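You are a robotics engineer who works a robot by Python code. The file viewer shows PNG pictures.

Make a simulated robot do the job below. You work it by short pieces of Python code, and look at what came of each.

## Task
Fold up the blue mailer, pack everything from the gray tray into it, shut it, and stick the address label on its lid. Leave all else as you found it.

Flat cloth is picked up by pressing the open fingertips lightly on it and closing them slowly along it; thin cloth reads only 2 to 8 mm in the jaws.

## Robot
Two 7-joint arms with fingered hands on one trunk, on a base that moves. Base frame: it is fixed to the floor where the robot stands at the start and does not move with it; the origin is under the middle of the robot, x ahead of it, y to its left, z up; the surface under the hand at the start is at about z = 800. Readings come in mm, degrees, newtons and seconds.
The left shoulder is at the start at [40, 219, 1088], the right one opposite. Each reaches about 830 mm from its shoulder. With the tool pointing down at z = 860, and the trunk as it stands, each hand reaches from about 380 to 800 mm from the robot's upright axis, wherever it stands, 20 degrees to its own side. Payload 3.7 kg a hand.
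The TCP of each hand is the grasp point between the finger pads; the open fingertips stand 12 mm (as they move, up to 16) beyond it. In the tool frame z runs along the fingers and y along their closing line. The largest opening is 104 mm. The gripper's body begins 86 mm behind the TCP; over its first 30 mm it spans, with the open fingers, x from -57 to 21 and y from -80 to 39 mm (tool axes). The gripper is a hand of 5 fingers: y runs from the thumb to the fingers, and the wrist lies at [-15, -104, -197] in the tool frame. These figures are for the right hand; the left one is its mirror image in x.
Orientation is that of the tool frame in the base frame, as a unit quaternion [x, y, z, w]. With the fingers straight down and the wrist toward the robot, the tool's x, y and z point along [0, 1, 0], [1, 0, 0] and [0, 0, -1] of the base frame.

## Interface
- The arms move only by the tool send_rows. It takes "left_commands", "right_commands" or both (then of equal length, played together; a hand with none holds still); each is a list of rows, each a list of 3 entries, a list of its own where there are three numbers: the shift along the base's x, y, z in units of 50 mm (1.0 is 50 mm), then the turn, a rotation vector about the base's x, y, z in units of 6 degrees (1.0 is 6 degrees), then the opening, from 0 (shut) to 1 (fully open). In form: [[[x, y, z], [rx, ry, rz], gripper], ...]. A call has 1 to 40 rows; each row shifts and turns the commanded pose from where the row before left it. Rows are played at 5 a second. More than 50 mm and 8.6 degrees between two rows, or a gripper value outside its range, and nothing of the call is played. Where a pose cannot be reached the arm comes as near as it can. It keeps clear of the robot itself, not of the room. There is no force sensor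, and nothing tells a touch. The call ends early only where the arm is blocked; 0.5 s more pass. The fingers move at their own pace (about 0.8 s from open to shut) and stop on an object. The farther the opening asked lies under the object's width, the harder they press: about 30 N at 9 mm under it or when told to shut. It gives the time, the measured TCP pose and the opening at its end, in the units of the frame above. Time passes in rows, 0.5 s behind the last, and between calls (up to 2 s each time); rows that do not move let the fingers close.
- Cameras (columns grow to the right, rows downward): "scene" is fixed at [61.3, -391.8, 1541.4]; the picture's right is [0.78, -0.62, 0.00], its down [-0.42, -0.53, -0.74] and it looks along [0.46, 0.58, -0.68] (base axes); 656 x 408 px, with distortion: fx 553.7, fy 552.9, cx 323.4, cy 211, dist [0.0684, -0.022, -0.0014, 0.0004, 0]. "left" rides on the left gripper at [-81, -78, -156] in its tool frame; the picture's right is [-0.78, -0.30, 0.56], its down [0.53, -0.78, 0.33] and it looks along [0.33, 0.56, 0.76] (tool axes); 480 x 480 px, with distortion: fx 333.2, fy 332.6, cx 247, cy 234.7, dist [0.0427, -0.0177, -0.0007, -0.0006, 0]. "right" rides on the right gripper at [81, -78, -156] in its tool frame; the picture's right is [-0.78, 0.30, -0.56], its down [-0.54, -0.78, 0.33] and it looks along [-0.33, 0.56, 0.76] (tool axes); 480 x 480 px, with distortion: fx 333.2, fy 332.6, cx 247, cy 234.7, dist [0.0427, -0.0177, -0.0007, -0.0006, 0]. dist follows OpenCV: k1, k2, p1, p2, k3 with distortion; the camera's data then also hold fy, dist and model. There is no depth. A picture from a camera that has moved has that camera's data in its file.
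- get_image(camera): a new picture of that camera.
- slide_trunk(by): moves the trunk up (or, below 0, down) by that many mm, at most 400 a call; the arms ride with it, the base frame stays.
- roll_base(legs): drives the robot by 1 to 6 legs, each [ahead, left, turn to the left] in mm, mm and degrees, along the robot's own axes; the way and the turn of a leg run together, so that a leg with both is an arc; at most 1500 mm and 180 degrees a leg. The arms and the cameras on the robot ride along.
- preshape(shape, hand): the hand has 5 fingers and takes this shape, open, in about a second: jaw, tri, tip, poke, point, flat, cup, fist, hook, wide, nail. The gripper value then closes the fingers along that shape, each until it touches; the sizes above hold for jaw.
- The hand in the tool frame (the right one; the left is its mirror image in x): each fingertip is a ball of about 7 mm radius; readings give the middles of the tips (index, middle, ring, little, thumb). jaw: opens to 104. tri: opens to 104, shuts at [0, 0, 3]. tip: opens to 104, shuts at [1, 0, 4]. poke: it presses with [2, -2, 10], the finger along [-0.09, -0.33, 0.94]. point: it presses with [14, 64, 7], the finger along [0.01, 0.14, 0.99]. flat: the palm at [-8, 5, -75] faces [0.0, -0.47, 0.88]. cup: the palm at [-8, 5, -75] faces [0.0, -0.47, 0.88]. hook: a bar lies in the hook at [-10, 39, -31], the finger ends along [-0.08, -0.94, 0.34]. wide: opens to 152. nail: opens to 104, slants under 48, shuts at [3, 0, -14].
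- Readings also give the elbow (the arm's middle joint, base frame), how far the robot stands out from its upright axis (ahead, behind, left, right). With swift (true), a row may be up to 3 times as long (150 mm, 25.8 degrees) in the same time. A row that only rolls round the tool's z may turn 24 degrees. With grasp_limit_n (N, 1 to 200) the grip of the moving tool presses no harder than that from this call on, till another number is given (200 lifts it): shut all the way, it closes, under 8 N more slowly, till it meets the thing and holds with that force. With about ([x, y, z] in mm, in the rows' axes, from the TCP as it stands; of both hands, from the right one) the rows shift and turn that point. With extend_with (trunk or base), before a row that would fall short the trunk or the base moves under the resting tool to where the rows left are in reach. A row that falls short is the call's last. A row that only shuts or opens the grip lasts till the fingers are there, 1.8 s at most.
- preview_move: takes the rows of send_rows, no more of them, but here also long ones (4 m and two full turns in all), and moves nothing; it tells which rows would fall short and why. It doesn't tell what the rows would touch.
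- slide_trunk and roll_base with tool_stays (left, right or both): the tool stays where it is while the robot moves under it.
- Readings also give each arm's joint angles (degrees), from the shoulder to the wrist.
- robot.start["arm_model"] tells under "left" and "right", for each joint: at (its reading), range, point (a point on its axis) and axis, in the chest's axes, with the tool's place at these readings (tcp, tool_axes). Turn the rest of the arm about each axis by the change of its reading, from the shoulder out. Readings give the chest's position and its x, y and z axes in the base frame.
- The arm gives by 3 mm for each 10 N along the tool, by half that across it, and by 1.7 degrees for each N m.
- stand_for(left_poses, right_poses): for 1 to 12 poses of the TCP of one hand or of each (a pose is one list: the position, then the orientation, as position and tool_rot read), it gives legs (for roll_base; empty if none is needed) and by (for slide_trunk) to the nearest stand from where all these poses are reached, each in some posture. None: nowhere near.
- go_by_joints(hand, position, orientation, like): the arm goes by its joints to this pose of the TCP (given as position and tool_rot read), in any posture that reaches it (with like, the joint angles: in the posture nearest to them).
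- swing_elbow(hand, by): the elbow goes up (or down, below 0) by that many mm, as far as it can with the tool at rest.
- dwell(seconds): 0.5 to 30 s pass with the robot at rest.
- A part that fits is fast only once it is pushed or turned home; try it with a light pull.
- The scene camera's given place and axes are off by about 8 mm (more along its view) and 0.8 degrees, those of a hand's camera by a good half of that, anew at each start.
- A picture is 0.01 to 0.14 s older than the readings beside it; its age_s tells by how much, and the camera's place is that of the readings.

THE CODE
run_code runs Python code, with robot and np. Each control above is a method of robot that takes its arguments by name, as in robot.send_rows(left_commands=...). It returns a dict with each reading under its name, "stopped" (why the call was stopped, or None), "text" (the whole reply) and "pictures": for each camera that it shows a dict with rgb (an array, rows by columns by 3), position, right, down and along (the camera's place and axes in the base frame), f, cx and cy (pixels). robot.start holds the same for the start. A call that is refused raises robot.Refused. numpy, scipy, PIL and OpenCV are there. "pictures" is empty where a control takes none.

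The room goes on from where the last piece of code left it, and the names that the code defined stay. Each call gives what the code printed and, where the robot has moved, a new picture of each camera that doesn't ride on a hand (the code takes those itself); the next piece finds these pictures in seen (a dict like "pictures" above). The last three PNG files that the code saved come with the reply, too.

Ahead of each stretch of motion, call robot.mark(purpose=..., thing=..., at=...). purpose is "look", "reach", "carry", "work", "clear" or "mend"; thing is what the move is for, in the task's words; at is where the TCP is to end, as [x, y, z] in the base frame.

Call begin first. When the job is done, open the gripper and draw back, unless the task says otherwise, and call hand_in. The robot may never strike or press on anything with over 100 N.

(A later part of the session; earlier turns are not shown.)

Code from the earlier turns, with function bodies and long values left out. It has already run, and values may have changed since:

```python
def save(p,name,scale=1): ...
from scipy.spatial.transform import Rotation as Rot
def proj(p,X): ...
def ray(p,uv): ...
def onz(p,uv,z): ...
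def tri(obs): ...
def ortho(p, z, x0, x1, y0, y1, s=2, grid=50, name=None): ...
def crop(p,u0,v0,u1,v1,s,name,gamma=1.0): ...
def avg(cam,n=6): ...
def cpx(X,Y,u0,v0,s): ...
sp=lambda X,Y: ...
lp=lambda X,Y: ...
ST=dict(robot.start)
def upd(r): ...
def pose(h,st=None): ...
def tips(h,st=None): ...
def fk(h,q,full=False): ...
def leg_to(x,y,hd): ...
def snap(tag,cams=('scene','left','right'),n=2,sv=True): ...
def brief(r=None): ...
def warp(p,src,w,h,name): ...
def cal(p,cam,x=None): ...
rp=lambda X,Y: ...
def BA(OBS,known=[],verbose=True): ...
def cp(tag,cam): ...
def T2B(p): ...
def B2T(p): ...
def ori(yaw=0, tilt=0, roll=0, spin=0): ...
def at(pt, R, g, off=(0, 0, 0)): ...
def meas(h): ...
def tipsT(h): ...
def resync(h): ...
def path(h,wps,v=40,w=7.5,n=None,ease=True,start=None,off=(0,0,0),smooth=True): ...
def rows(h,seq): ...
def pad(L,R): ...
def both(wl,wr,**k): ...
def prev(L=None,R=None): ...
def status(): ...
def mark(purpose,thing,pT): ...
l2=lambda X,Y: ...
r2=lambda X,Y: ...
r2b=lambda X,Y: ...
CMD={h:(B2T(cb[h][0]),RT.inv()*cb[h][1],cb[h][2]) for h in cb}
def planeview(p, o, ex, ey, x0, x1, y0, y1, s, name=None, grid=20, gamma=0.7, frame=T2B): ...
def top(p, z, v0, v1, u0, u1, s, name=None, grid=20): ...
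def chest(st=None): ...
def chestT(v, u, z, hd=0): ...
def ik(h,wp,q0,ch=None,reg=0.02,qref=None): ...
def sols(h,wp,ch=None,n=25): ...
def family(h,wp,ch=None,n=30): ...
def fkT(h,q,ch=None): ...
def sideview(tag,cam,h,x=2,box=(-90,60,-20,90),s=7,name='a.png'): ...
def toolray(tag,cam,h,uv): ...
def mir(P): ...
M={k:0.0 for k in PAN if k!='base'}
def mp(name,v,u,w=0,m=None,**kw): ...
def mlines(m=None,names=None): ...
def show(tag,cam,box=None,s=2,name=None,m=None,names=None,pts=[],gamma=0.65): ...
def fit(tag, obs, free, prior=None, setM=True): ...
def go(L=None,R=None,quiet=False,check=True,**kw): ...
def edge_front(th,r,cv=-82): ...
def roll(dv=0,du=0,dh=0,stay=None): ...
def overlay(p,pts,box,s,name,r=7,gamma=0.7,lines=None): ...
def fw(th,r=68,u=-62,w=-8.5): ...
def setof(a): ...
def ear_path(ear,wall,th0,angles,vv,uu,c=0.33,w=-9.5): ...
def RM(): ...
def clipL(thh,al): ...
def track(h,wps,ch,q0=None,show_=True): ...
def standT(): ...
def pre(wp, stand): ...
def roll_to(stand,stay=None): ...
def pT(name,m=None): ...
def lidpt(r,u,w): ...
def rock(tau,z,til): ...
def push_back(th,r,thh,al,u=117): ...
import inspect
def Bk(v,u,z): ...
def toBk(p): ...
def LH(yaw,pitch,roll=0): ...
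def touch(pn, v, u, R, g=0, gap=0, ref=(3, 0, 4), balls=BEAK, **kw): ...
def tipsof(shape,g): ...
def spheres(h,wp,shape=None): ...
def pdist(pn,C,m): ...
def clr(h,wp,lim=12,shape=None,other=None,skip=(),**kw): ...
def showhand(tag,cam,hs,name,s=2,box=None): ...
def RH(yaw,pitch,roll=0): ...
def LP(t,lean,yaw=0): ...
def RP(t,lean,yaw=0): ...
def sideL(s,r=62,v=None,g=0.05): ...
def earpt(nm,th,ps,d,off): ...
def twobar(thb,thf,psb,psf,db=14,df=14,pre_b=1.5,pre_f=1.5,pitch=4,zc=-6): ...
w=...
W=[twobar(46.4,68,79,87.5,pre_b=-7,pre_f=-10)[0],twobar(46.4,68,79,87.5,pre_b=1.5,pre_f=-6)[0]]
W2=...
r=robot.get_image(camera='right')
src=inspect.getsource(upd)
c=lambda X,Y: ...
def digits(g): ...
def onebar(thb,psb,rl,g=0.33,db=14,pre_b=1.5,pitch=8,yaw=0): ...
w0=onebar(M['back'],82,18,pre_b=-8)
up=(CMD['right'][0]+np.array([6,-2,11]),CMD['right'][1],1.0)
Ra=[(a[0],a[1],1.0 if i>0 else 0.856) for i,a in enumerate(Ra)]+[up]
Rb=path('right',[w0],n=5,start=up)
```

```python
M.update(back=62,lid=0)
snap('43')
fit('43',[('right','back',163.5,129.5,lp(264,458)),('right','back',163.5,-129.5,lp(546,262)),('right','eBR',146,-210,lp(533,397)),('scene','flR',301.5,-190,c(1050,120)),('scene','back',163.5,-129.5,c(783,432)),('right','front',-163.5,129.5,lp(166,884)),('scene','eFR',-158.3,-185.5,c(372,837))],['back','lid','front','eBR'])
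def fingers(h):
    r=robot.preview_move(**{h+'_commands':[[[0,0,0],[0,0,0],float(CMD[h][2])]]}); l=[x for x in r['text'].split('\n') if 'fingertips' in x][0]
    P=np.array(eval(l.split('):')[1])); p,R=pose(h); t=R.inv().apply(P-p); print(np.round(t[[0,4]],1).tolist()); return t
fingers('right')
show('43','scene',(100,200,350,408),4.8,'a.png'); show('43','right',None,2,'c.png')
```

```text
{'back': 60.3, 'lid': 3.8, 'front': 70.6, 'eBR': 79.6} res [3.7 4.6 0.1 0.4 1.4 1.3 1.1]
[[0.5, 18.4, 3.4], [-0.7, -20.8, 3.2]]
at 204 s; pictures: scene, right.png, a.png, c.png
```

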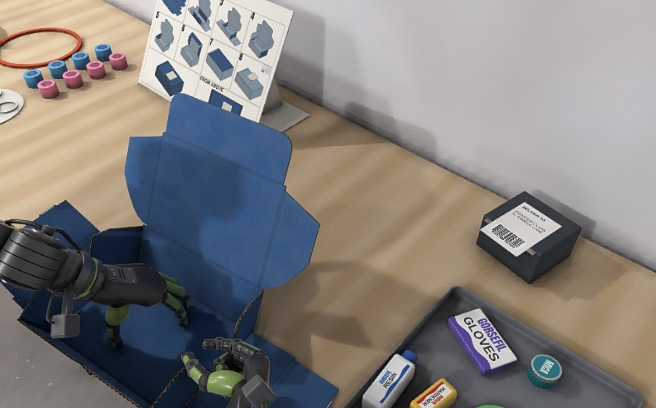

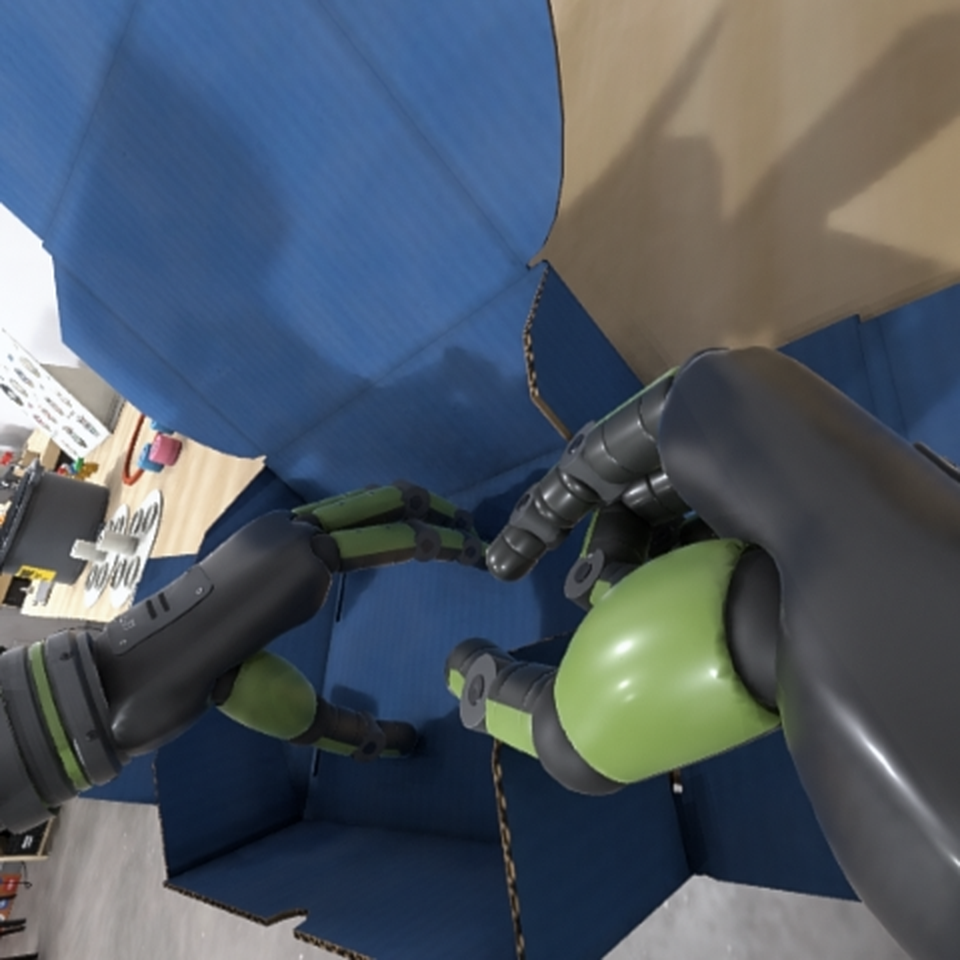

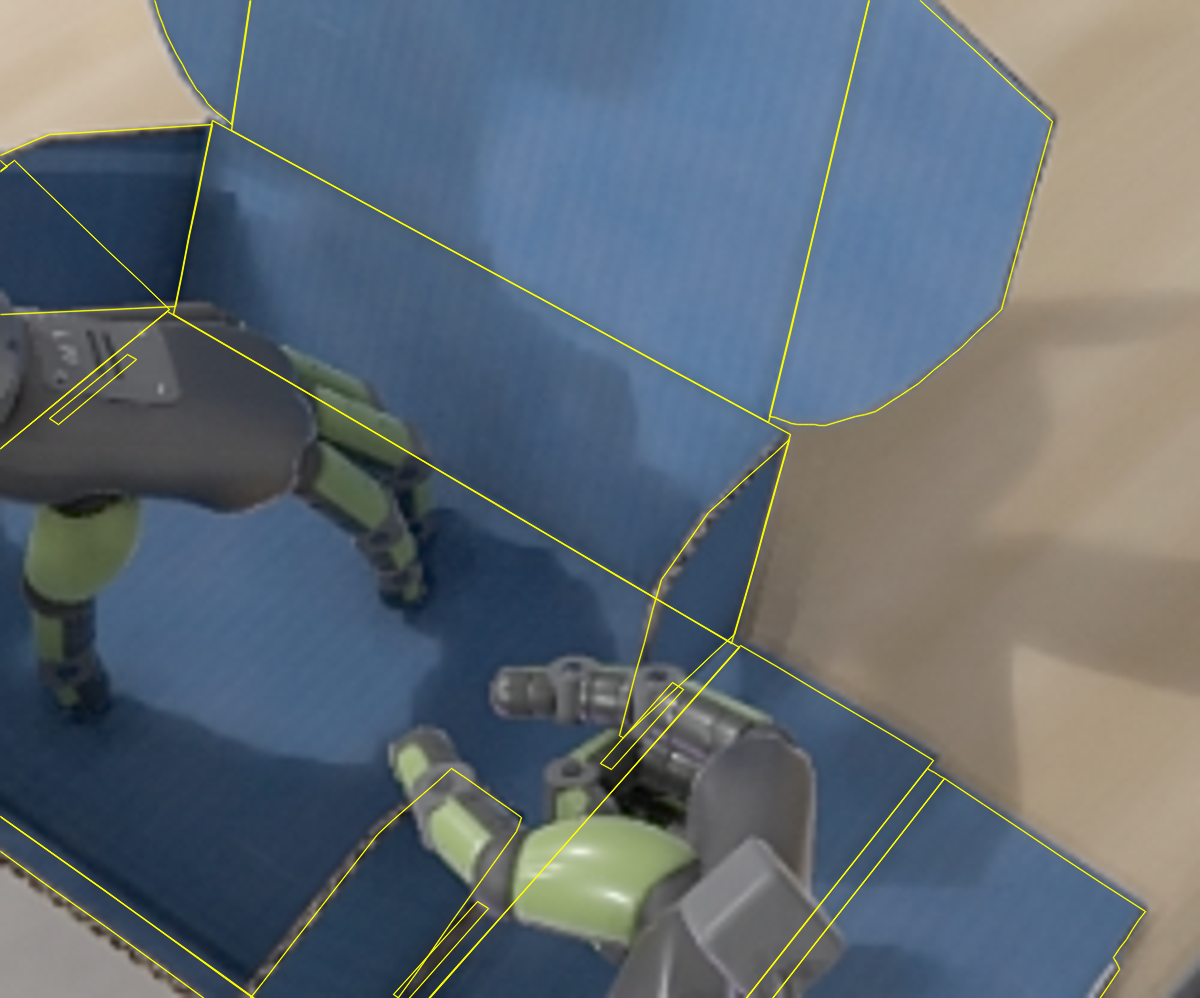

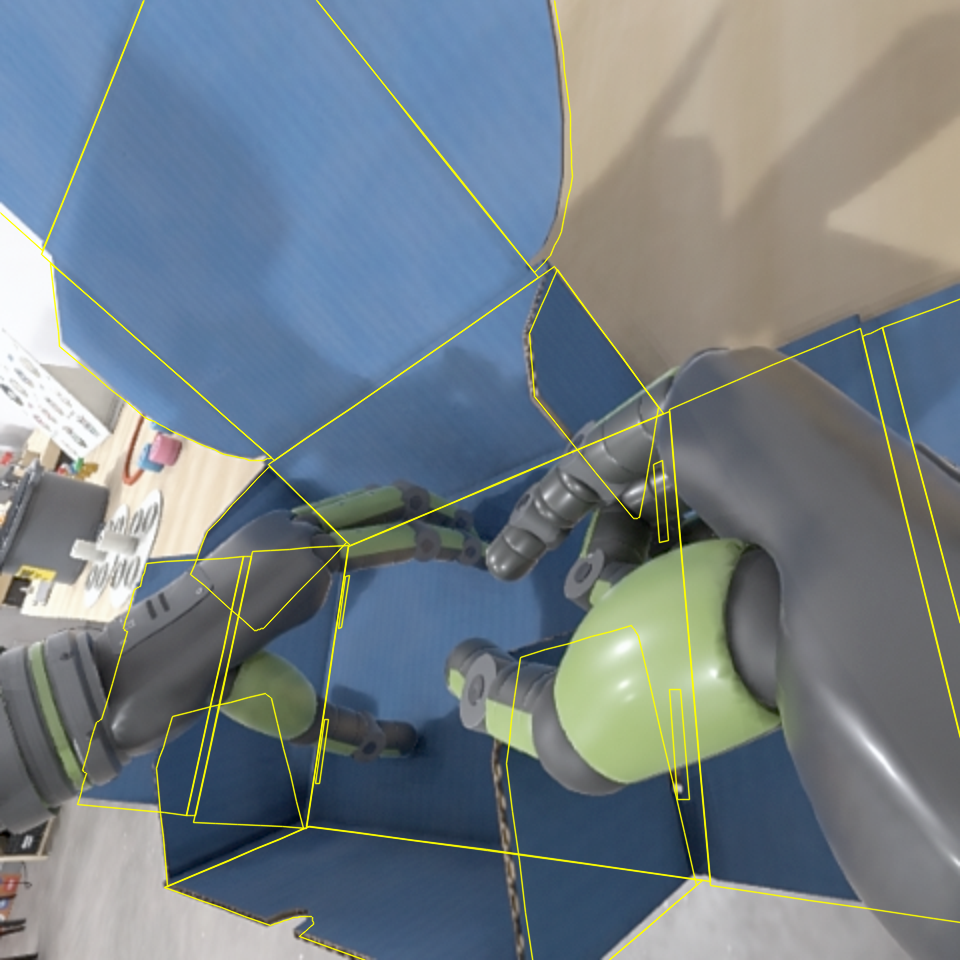

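```python
M.update(front=69,eFR=87,lid=2,back=61)
IC=np.array([0.5,21,-6]); TC=np.array([-0.5,-28,-6])
def onebar(thb,psb,rl,db=14,pre_b=1.5,pitch=9,yaw=0,g=0.33):
    A=earpt('eBR',thb,psb,db,8-pre_b); return at(A,RH(yaw,pitch,rl),g,IC)
resync('right')
w0=onebar(61,80,18,pre_b=-6); w1=onebar(61,80,18,pre_b=2)
mid=at(Bk(30,-139,104),RH(0,9,18),0.33,IC)
Ra=path('right',[mid,w0],v=20)+[w1]
TB=[(68,83,21,2.5),(76,86,25,3),(84,88,28,3.5),(91,89,31,4)]
WD=[onebar(t,p_,rl,pre_b=pb) for t,p_,rl,pb in TB]
for b in Ra: print(np.round(toBk(b[0])),clr('right',b))
for (t,p_,rl,pb),b in zip(TB,WD): print(t,np.round(toBk(b[0])),'thumb',np.round(toBk(b[0]+b[1].apply(TC))),clr('right',b,back=t,eBR=p_))
r=prev(None,Ra+path('right',WD,v=8,start=w1))
```

```text
[ -10. -132.   97.] eFR:th6 11
[   2. -132.  107.] eBR:idx5 12
[  17. -133.  110.] eBR:idx5 5
[  32. -135.  111.] eBR:idx5 7
[  40. -136.  111.] eBR:idx6 7
[  39. -135.  103.] eBR:idx5 -0
68 [  28. -131.  100.] thumb [   1. -135.  110.] eBR:idx5 -2
76 [  16. -127.   94.] thumb [ -10. -131.  107.] eBR:idx5 -3
84 [   5. -125.   87.] thumb [ -20. -128.  101.] eFR:th5 10, eBR:idx5 -4
91 [  -4. -123.   79.] thumb [ -28. -127.   94.] eFR:th5 1, eBR:idx5 -5
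every row is in reach
right fingertips at the last pose, as now bent (base frame): [[216.0, 68.0, 870.0], [209.0, 14.0, 881.0], [202.0, 1.0, 870.0], [199.0, -9.0, 862.0], [183.0, 59.0, 889.0]]
at 204 s; pictures: scene
```

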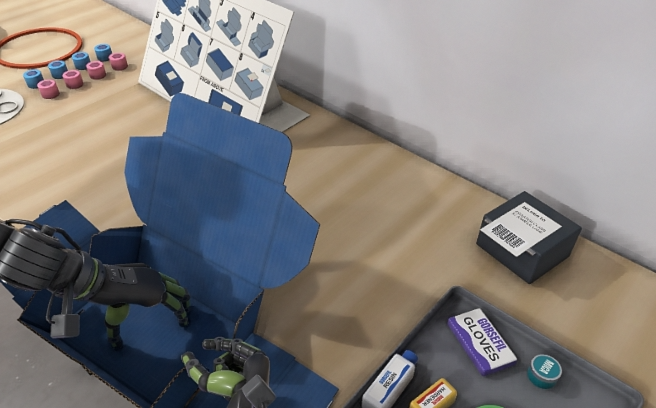

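```python
TB=[(68,83,22,2.5),(76,86,27,3),(84,88,32,3.5),(91,89,36,4)]
WD=[onebar(t,p_,rl,pre_b=pb,pitch=10) for t,p_,rl,pb in TB]
mark('reach','back-right ear of the mailer',w1[0])
if go(None,Ra,quiet=True):
    mark('work','back wall of the mailer',WD[-1][0])
    go(None,path('right',WD,v=8))
M.update(back=90,eBR=89,eBL=84)
snap('44'); show('44','scene',(0,100,400,408),3,'a.png'); show('44','left',None,2,'b.png'); show('44','right',None,2,'c.png')
```

```text
t 208.0 stopped None base [-353.3, 118.7, 11.7] chest z 1090.7
left T [-166.1  -25.7   14.8] dev [ 1.6 -4.3  9.3] rot [-0.5 -1.7  0. ] w 83.8 q [81, 16, -93, 92, 50, -65, 62]
    idx [-124.3  -50.4   10.3] mid [-116.8  -35.2   10.1] thumb [-212.2   -5.    12.2] tool [-6.0, 48.3, 3.9] [0.6, -50.5, 3.3]
right T [-153.7 -148.6   87.4] dev [ 0.6 -1.5  6.6] rot [-0.1 -1.5  0.2] w 34.4 q [29, 35, -12, 90, 87, -71, 62]
    idx [-137.3 -144.8   74.9] mid [-155.8 -196.6   90.3] thumb [-174.4 -145.6  100.3] tool [-0.4, 20.6, 4.1] [-0.2, -24.4, 3.0]
at 208 s; pictures: scene, a.png, b.png, c.png
```

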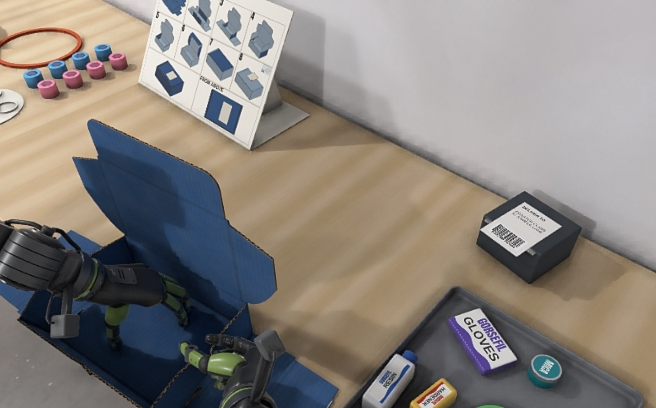

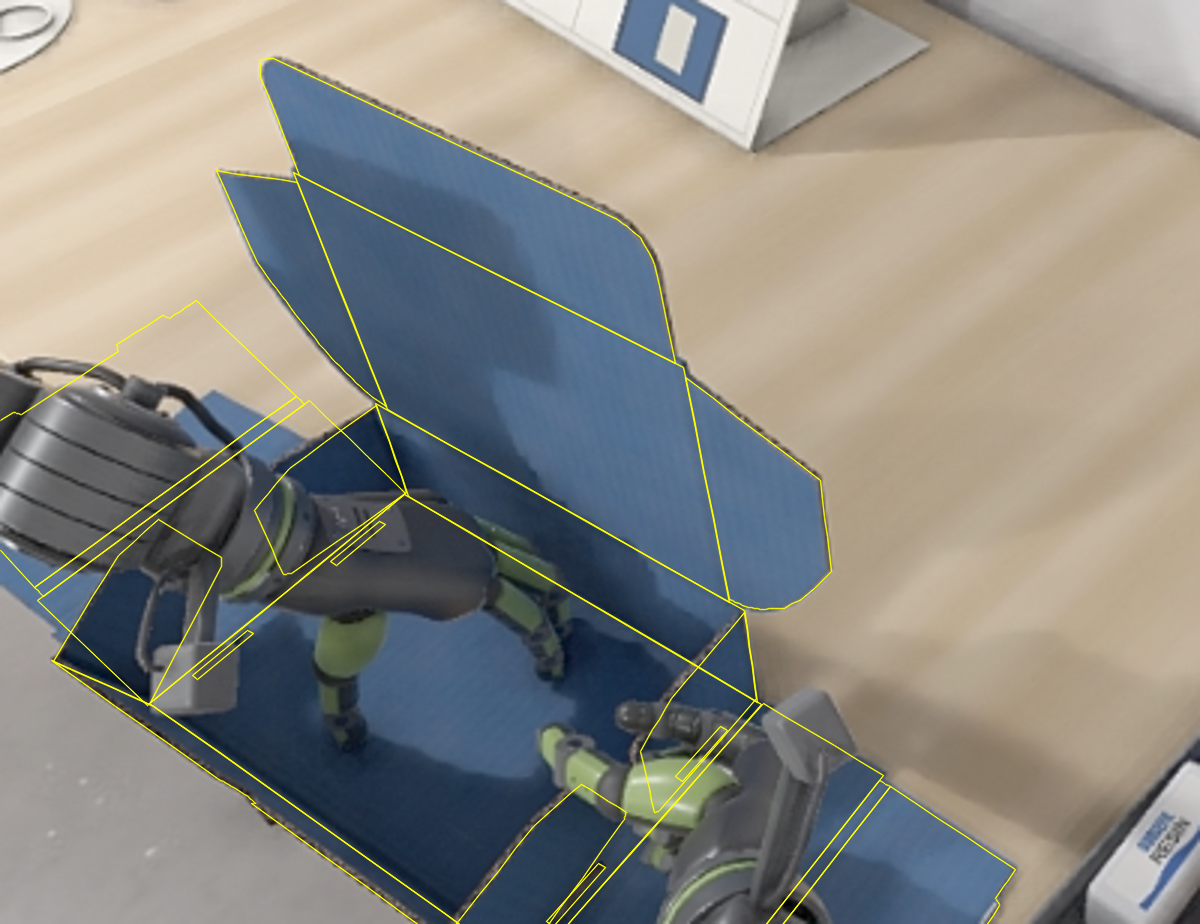

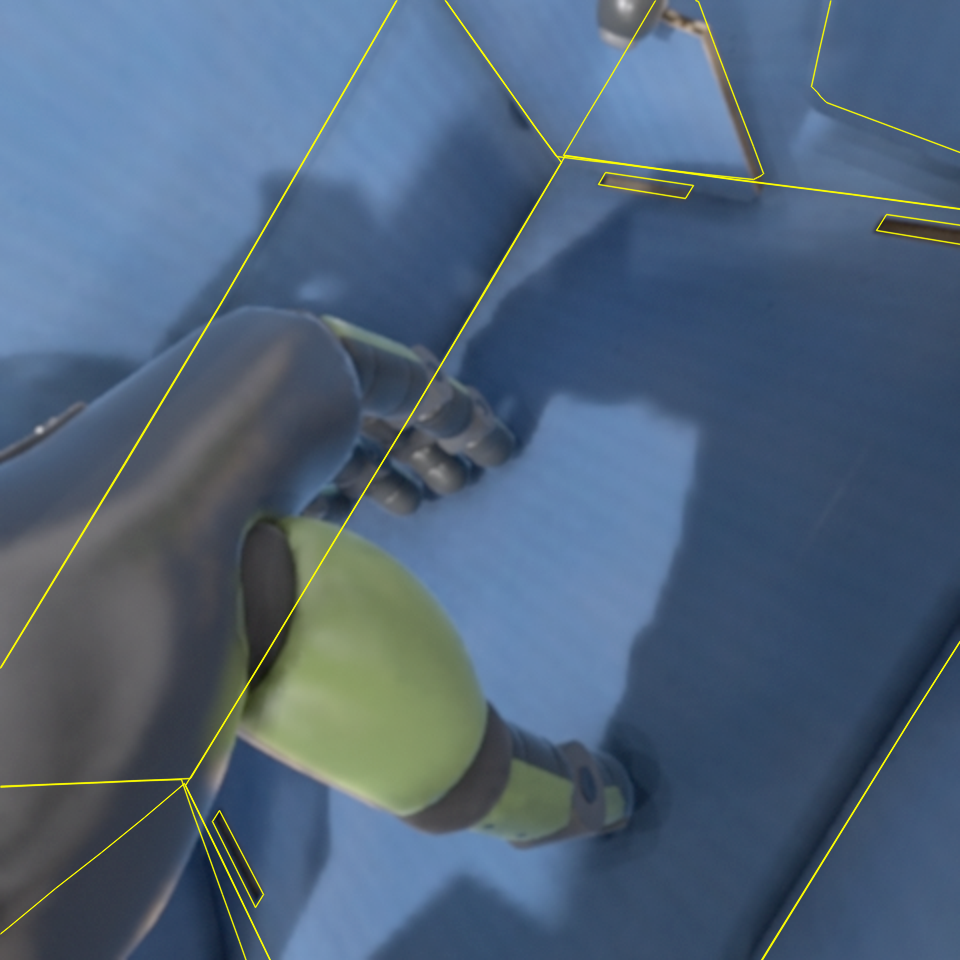

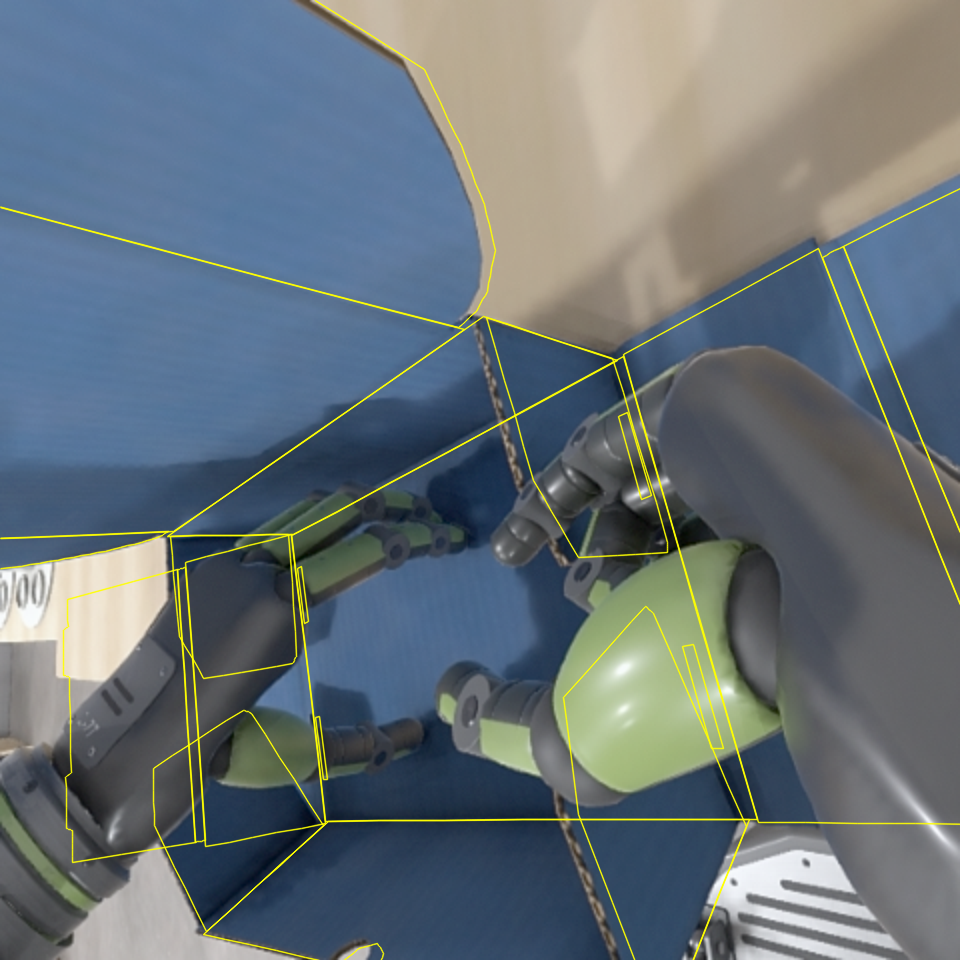

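```python
c=lambda X,Y:cpx(X,Y,0,100,3)
fit('44',[('scene','iL',79.6,293,c(212,391)),('scene','flL',301.5,190,c(219,172)),('scene','flR',301.5,-190,c(821,477)),('scene','back',163.5,-129.5,c(744,611)),('left','eBR',146,-210,lp(707,32)),('left','eBR',92,-210,lp(757,180))],['sL','back','lid','eBR'])
M.update(eBL=70)
BEAK=np.array([[-6,11,4],[11,11,4],[27,12,0],[0,-12,3]],float)
def frontpush(th,gap=0,u=-98,r=54): return touch('front',-85.5-r,u,RM()*ori(-28,62),g=0.08,gap=gap,ref=(14,10,3),balls=BEAK,front=th)
WL=[at(Bk(-10,4,70),RM()*ori(-30,3),0.8),at(Bk(-55,-15,135),RM()*ori(-30,25),0.45),at(Bk(-125,-80,118),RM()*ori(-28,52),0.1),at(Bk(-142,-105,62),RM()*ori(-28,62),0.08),frontpush(69,3)]
La=path('left',WL,v=36)
for a in La: print(np.round(toBk(a[0])),round(a[2],2),clr('left',a))
WP=[frontpush(t) for t in(80,91.5)]
for t,a in zip((80,91.5),WP): print(np.round(toBk(a[0])),clr('left',a,front=t))
r=prev(La+path('left',WP,v=8,start=La[-1]))
```

```text
{'sL': -2.8, 'back': 92.3, 'lid': -2.2, 'eBR': 90.6} res [0.2 1.  0.4 2.1 3.3 5.4]
[-2.  4. 22.] 0.8 base:mid6 8, BENCH:mid6 10
[-6.  4. 52.] 0.8 
[-13.   4.  80.] 0.76 
[-26.  -1. 107.] 0.65 
[-42.  -8. 129.] 0.54 
[-59. -17. 135.] 0.43 
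[-78. -32. 133.] 0.34 
[-98. -50. 129.] 0.25 
[-116.  -69.  123.] 0.16 
[-129.  -86.  113.] 0.1 
[-140. -101.   81.] 0.09 
[-140. -106.   52.] 0.08 front:lit6 4
[-133. -107.   38.] 0.08 front:lit6 2
[-121. -107.   44.] front:ring6 -0
[-110. -107.   48.] front:ring6 -0
every row is in reach
left fingertips at the last pose, as now bent (base frame): [[121.0, 33.0, 889.0], [124.0, 49.0, 890.0], [124.0, 67.0, 893.0], [113.0, 83.0, 899.0], [76.0, 46.0, 803.0]]
at 208 s; pictures: scene
```

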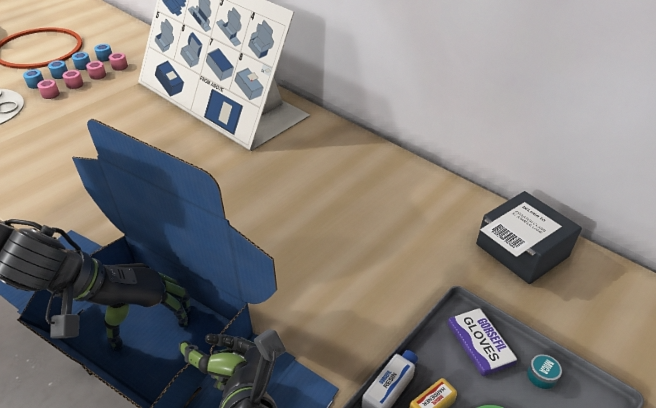

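```python
M.update(sL=0,back=92,lid=-2)
mark('reach','front wall of the mailer',La[-1][0])
if go(La,quiet=True):
    mark('work','front wall of the mailer',WP[-1][0])
    go(path('left',WP,v=8))
M.update(front=91)
snap('45'); show('45','scene',(0,100,400,408),3,'a.png'); show('45','left',None,2,'b.png'); show('45','right',None,2,'c.png')
```

```text
t 213.0 stopped None base [-353.3, 118.7, 11.7] chest z 1090.9
left T [-260.9 -142.8   50.3] dev [1.5 1.1 2.4] rot [0.3 0.2 0.4] w 9.1 q [56, 1, -108, 102, -46, -90, 99]
    idx [-255.2 -151.6   58.4] mid [-249.2 -135.1   58.1] thumb [-264.  -141.4   38.3] tool [-6.2, 11.2, 3.6] [0.2, -12.2, 2.7]
right T [-155.  -146.2   87.7] dev [-0.6  0.9  6.9] rot [-0.  -1.5  0.4] w 35.0 q [30, 36, -13, 90, 88, -71, 62]
    idx [-135.7 -142.8   73.6] mid [-156.9 -194.2   90.6] thumb [-175.7 -143.3  100.6] tool [-0.2, 23.9, 3.6] [-0.2, -24.4, 3.0]
at 213 s; pictures: scene, a.png, b.png, c.png
```

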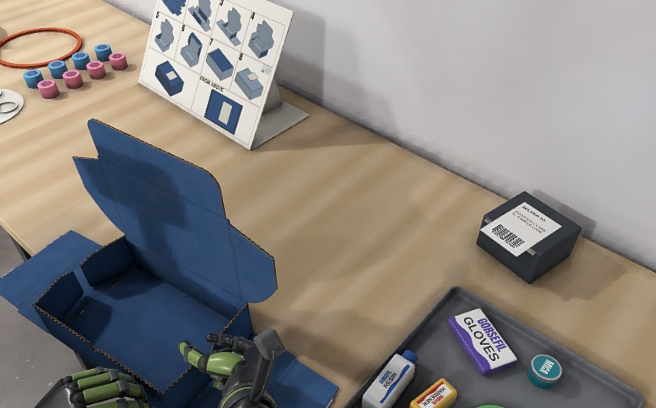

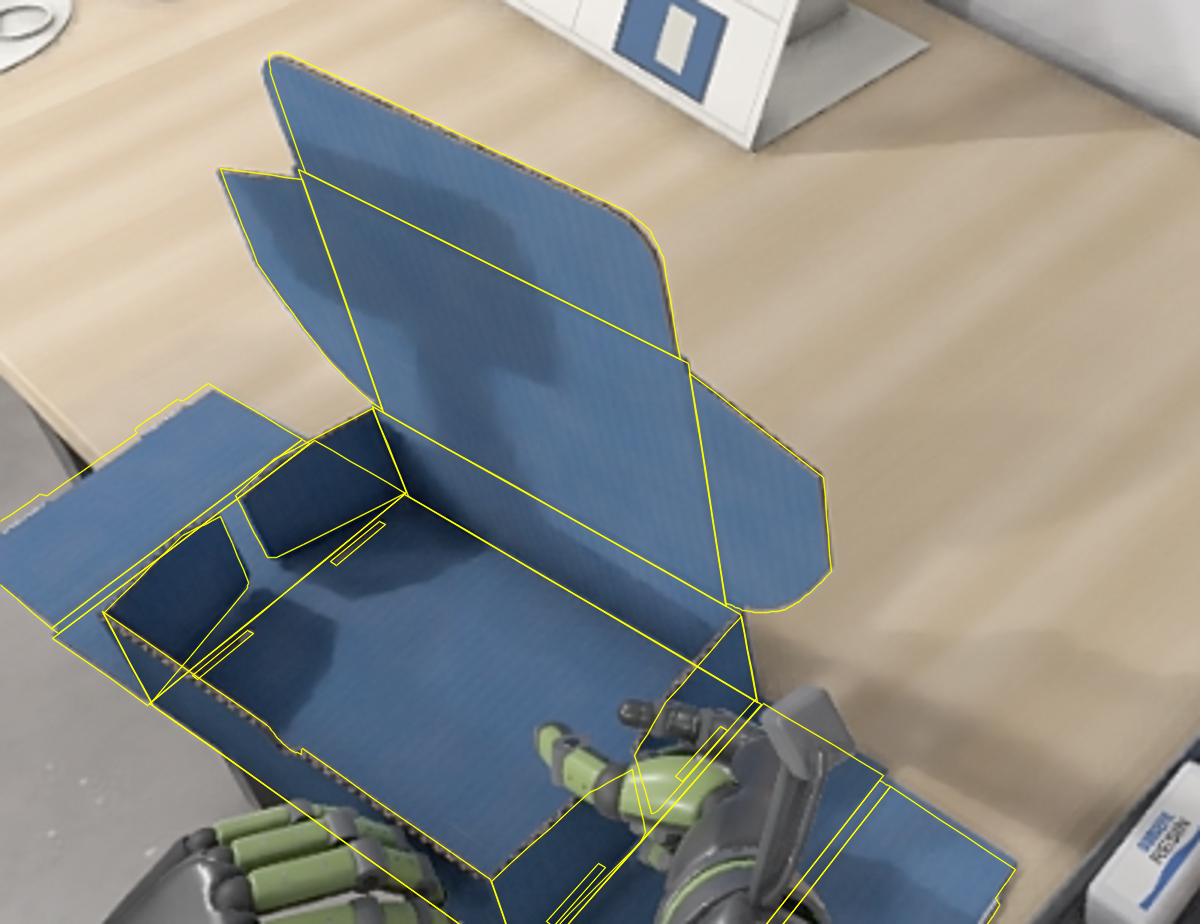

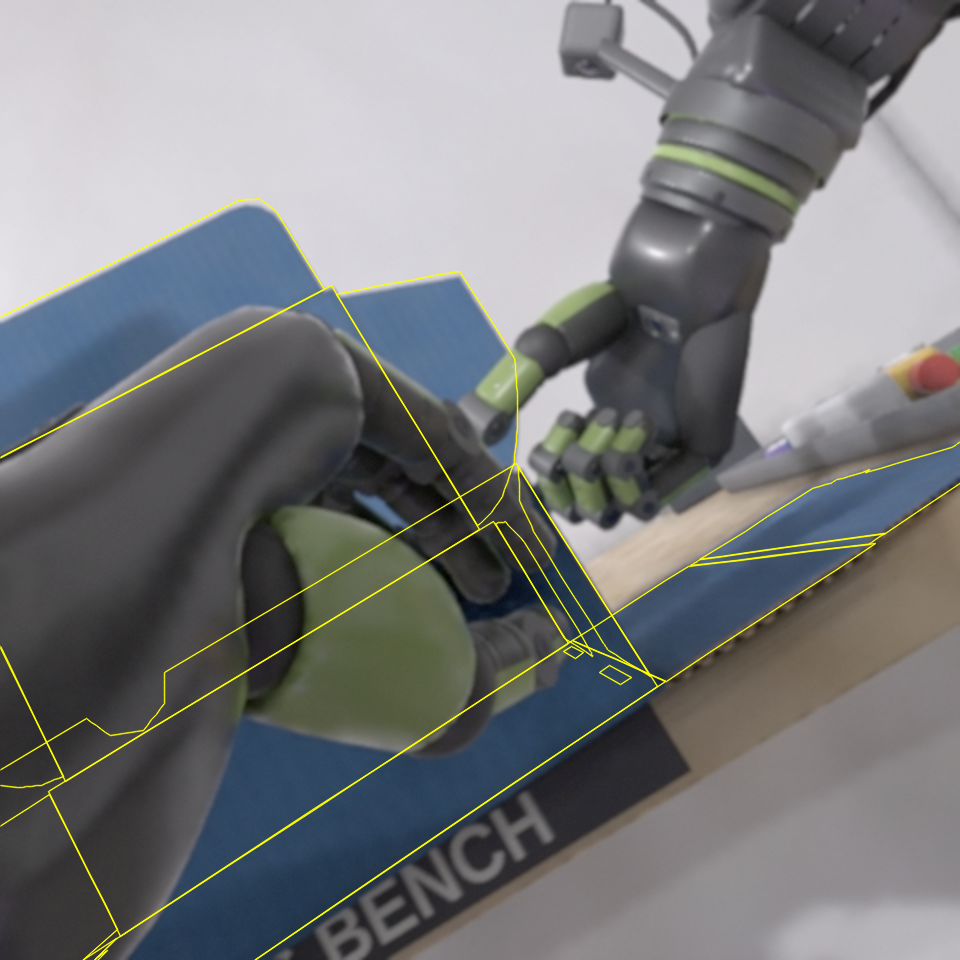

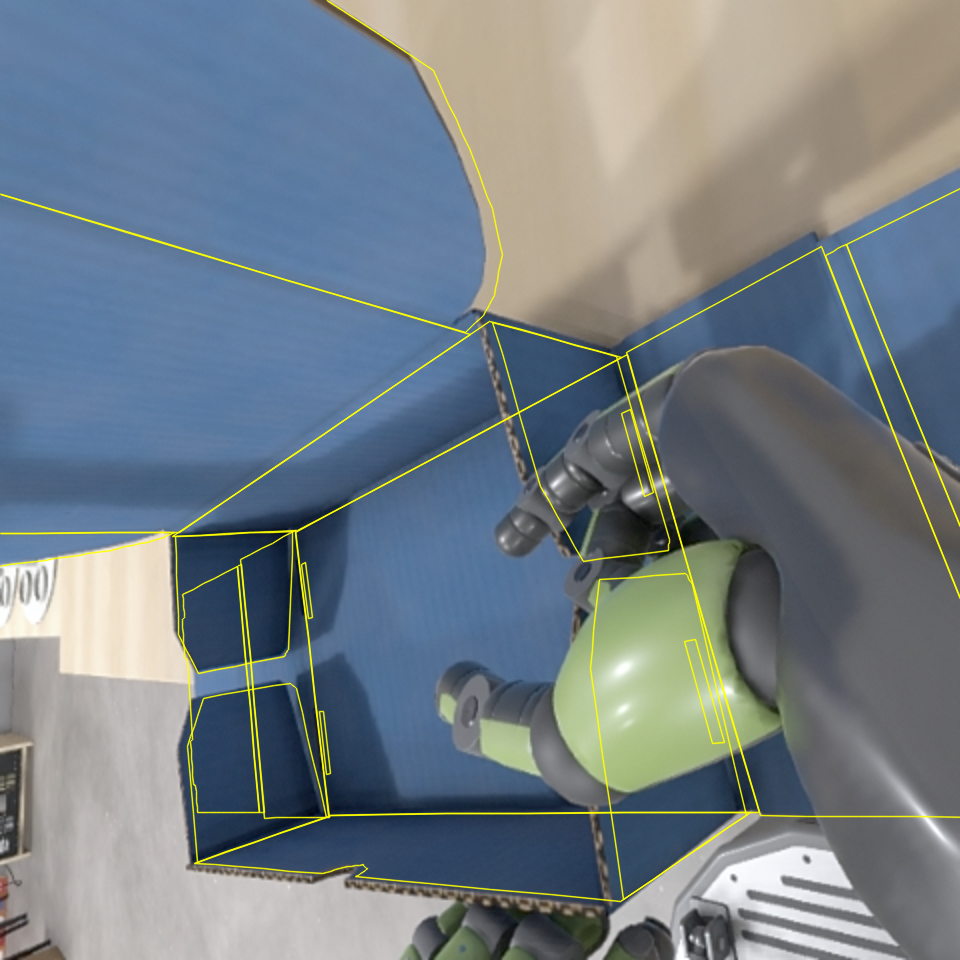

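```python
IC2=np.array([0,25,-6]); TC2=np.array([-0.2,-32,-7])
pc,Rc,g=CMD['right']; pm,Rm=meas('right'); piv=pc+Rc.apply(IC2); pivm=pm+Rm.apply(IC2)
ax=RM().apply([0,1,0])
for a in(0,20,24,27,30):
    Q=Rot.from_rotvec(-np.radians(a)*ax); wm=at(pivm,Q*Rm,g,IC2)
    print(a,'idx',np.round(toBk(pivm),1),'thumb',np.round(toBk(wm[0]+wm[1].apply(TC2)),1),clr('right',wm))
print(np.round(toBk(mp('eFR',-158.3,-185.5)),1),np.round(toBk(mp('eFR',-162,-129.5)),1))
```

```text
0 idx [  17.4 -130.2   74.8] thumb [ -29.7 -125.6  106.6] eBR:idx5 0
20 idx [  17.4 -130.2   74.8] thumb [ -37.8 -125.6   88.6] eFR:th5 6, eBR:idx5 1
24 idx [  17.4 -130.2   74.8] thumb [ -38.6 -125.6   84.7] eFR:th5 2, eBR:idx5 1
27 idx [  17.4 -130.2   74.8] thumb [ -39.  -125.6   81.8] eFR:th5 -0, eBR:idx5 1
30 idx [  17.4 -130.2   74.8] thumb [ -39.3 -125.6   78.8] eFR:th5 -3, eBR:idx5 2
[ -28.3 -132.4   72.8] [ -84.2 -129.5   77.5]
at 213 s; pictures: none, as the robot has not moved
```

```python
Q=Rot.from_rotvec(-np.radians(30.5)*ax); wt=at(piv+np.array([0,0,-0.5]),Q*Rc,g,IC2)
mark('work','front-right ear of the mailer',wt[0])
go(None,path('right',[wt],n=7,off=IC2))
snap('46'); show('46','scene',(100,200,350,408),4.8,'a.png'); show('46','left',None,2,'b.png'); show('46','right',None,2,'c.png')
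```

```text
t 214.9 stopped None base [-353.2, 118.8, 11.7] chest z 1090.0
left T [-260.4 -143.8   49.2] dev [1.9 0.  1.3] rot [0.3 0.3 0.3] w 9.5 q [56, 1, -108, 102, -46, -90, 99]
    idx [-254.7 -152.7   57.3] mid [-248.7 -136.1   57. ] thumb [-263.5 -142.4   37.2] tool [-6.2, 11.2, 3.6] [0.2, -12.2, 2.7]
right T [-159.1 -147.8   68.8] dev [-0.7 -0.2  0.6] rot [-0.4  0.1 -0.1] w 25.1 q [17, 28, -3, 91, 95, -58, 26]
    idx [-151.1 -146.7   70. ] mid [-162.2 -199.9   69.1] thumb [-167.  -147.3   75.5] tool [2.0, 7.9, 0.7] [6.0, -8.5, -0.4]
at 215 s; pictures: scene, a.png, b.png, c.png
```

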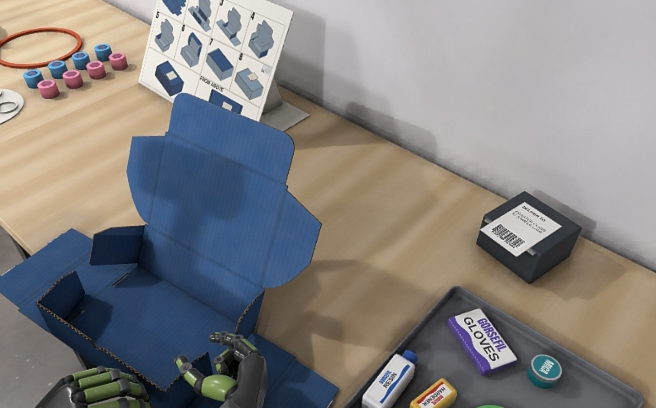

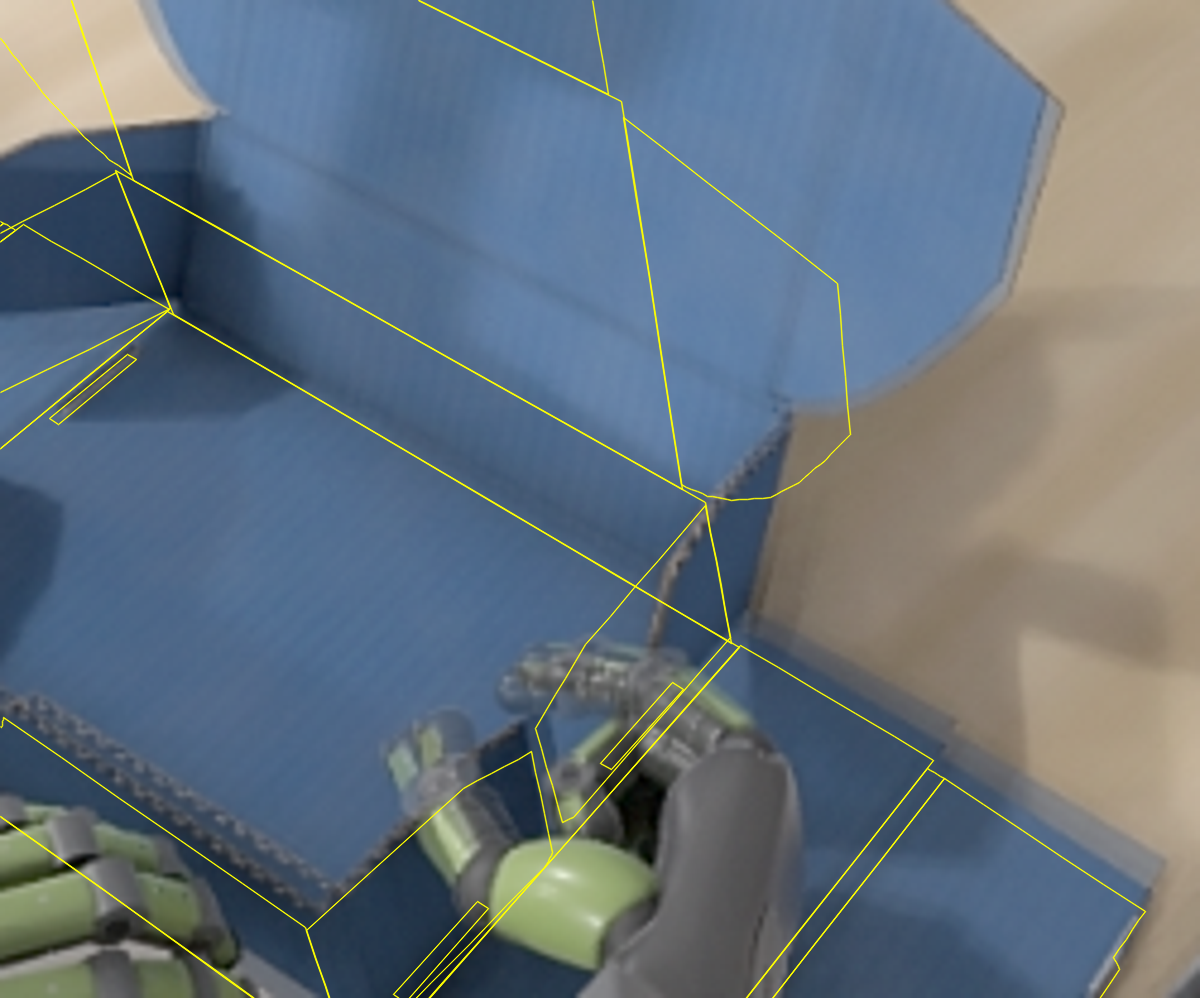

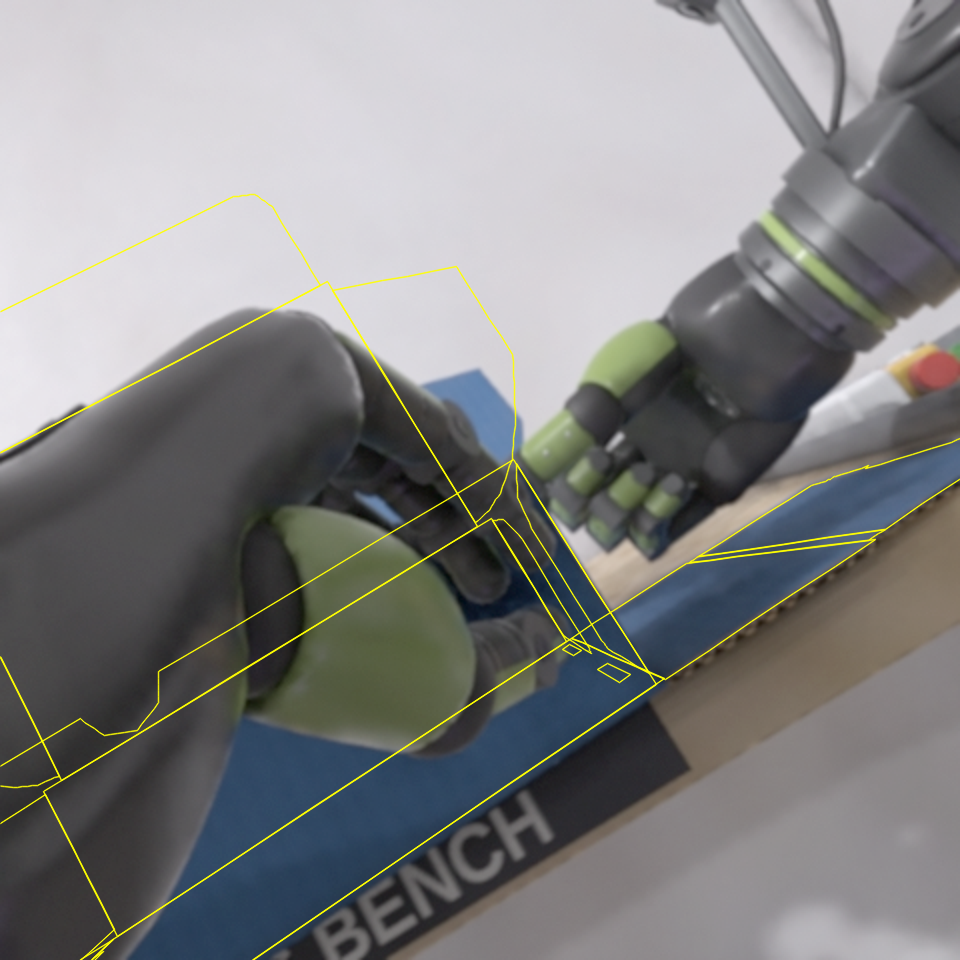

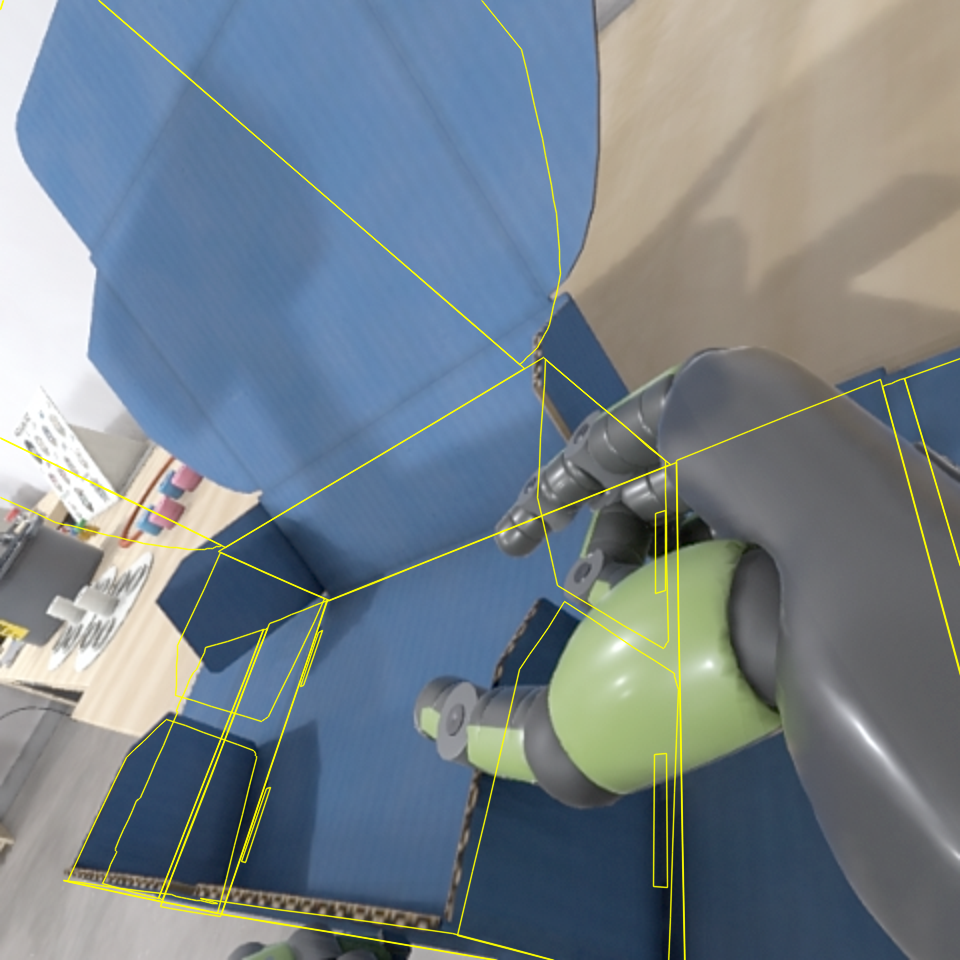

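```python
snap('47'); M.update(back=61,lid=2,eBR=82)
fingers('right')
crop(cp('47','scene'),0,100,400,408,3,'a.png',0.65); crop(cp('47','right'),0,0,480,480,2,'c.png',0.65)
```

```text
[[-0.4, 25.4, 5.5], [1.7, -30.3, 5.4]]
at 215 s; pictures: scene, right.png, a.png, c.png
```

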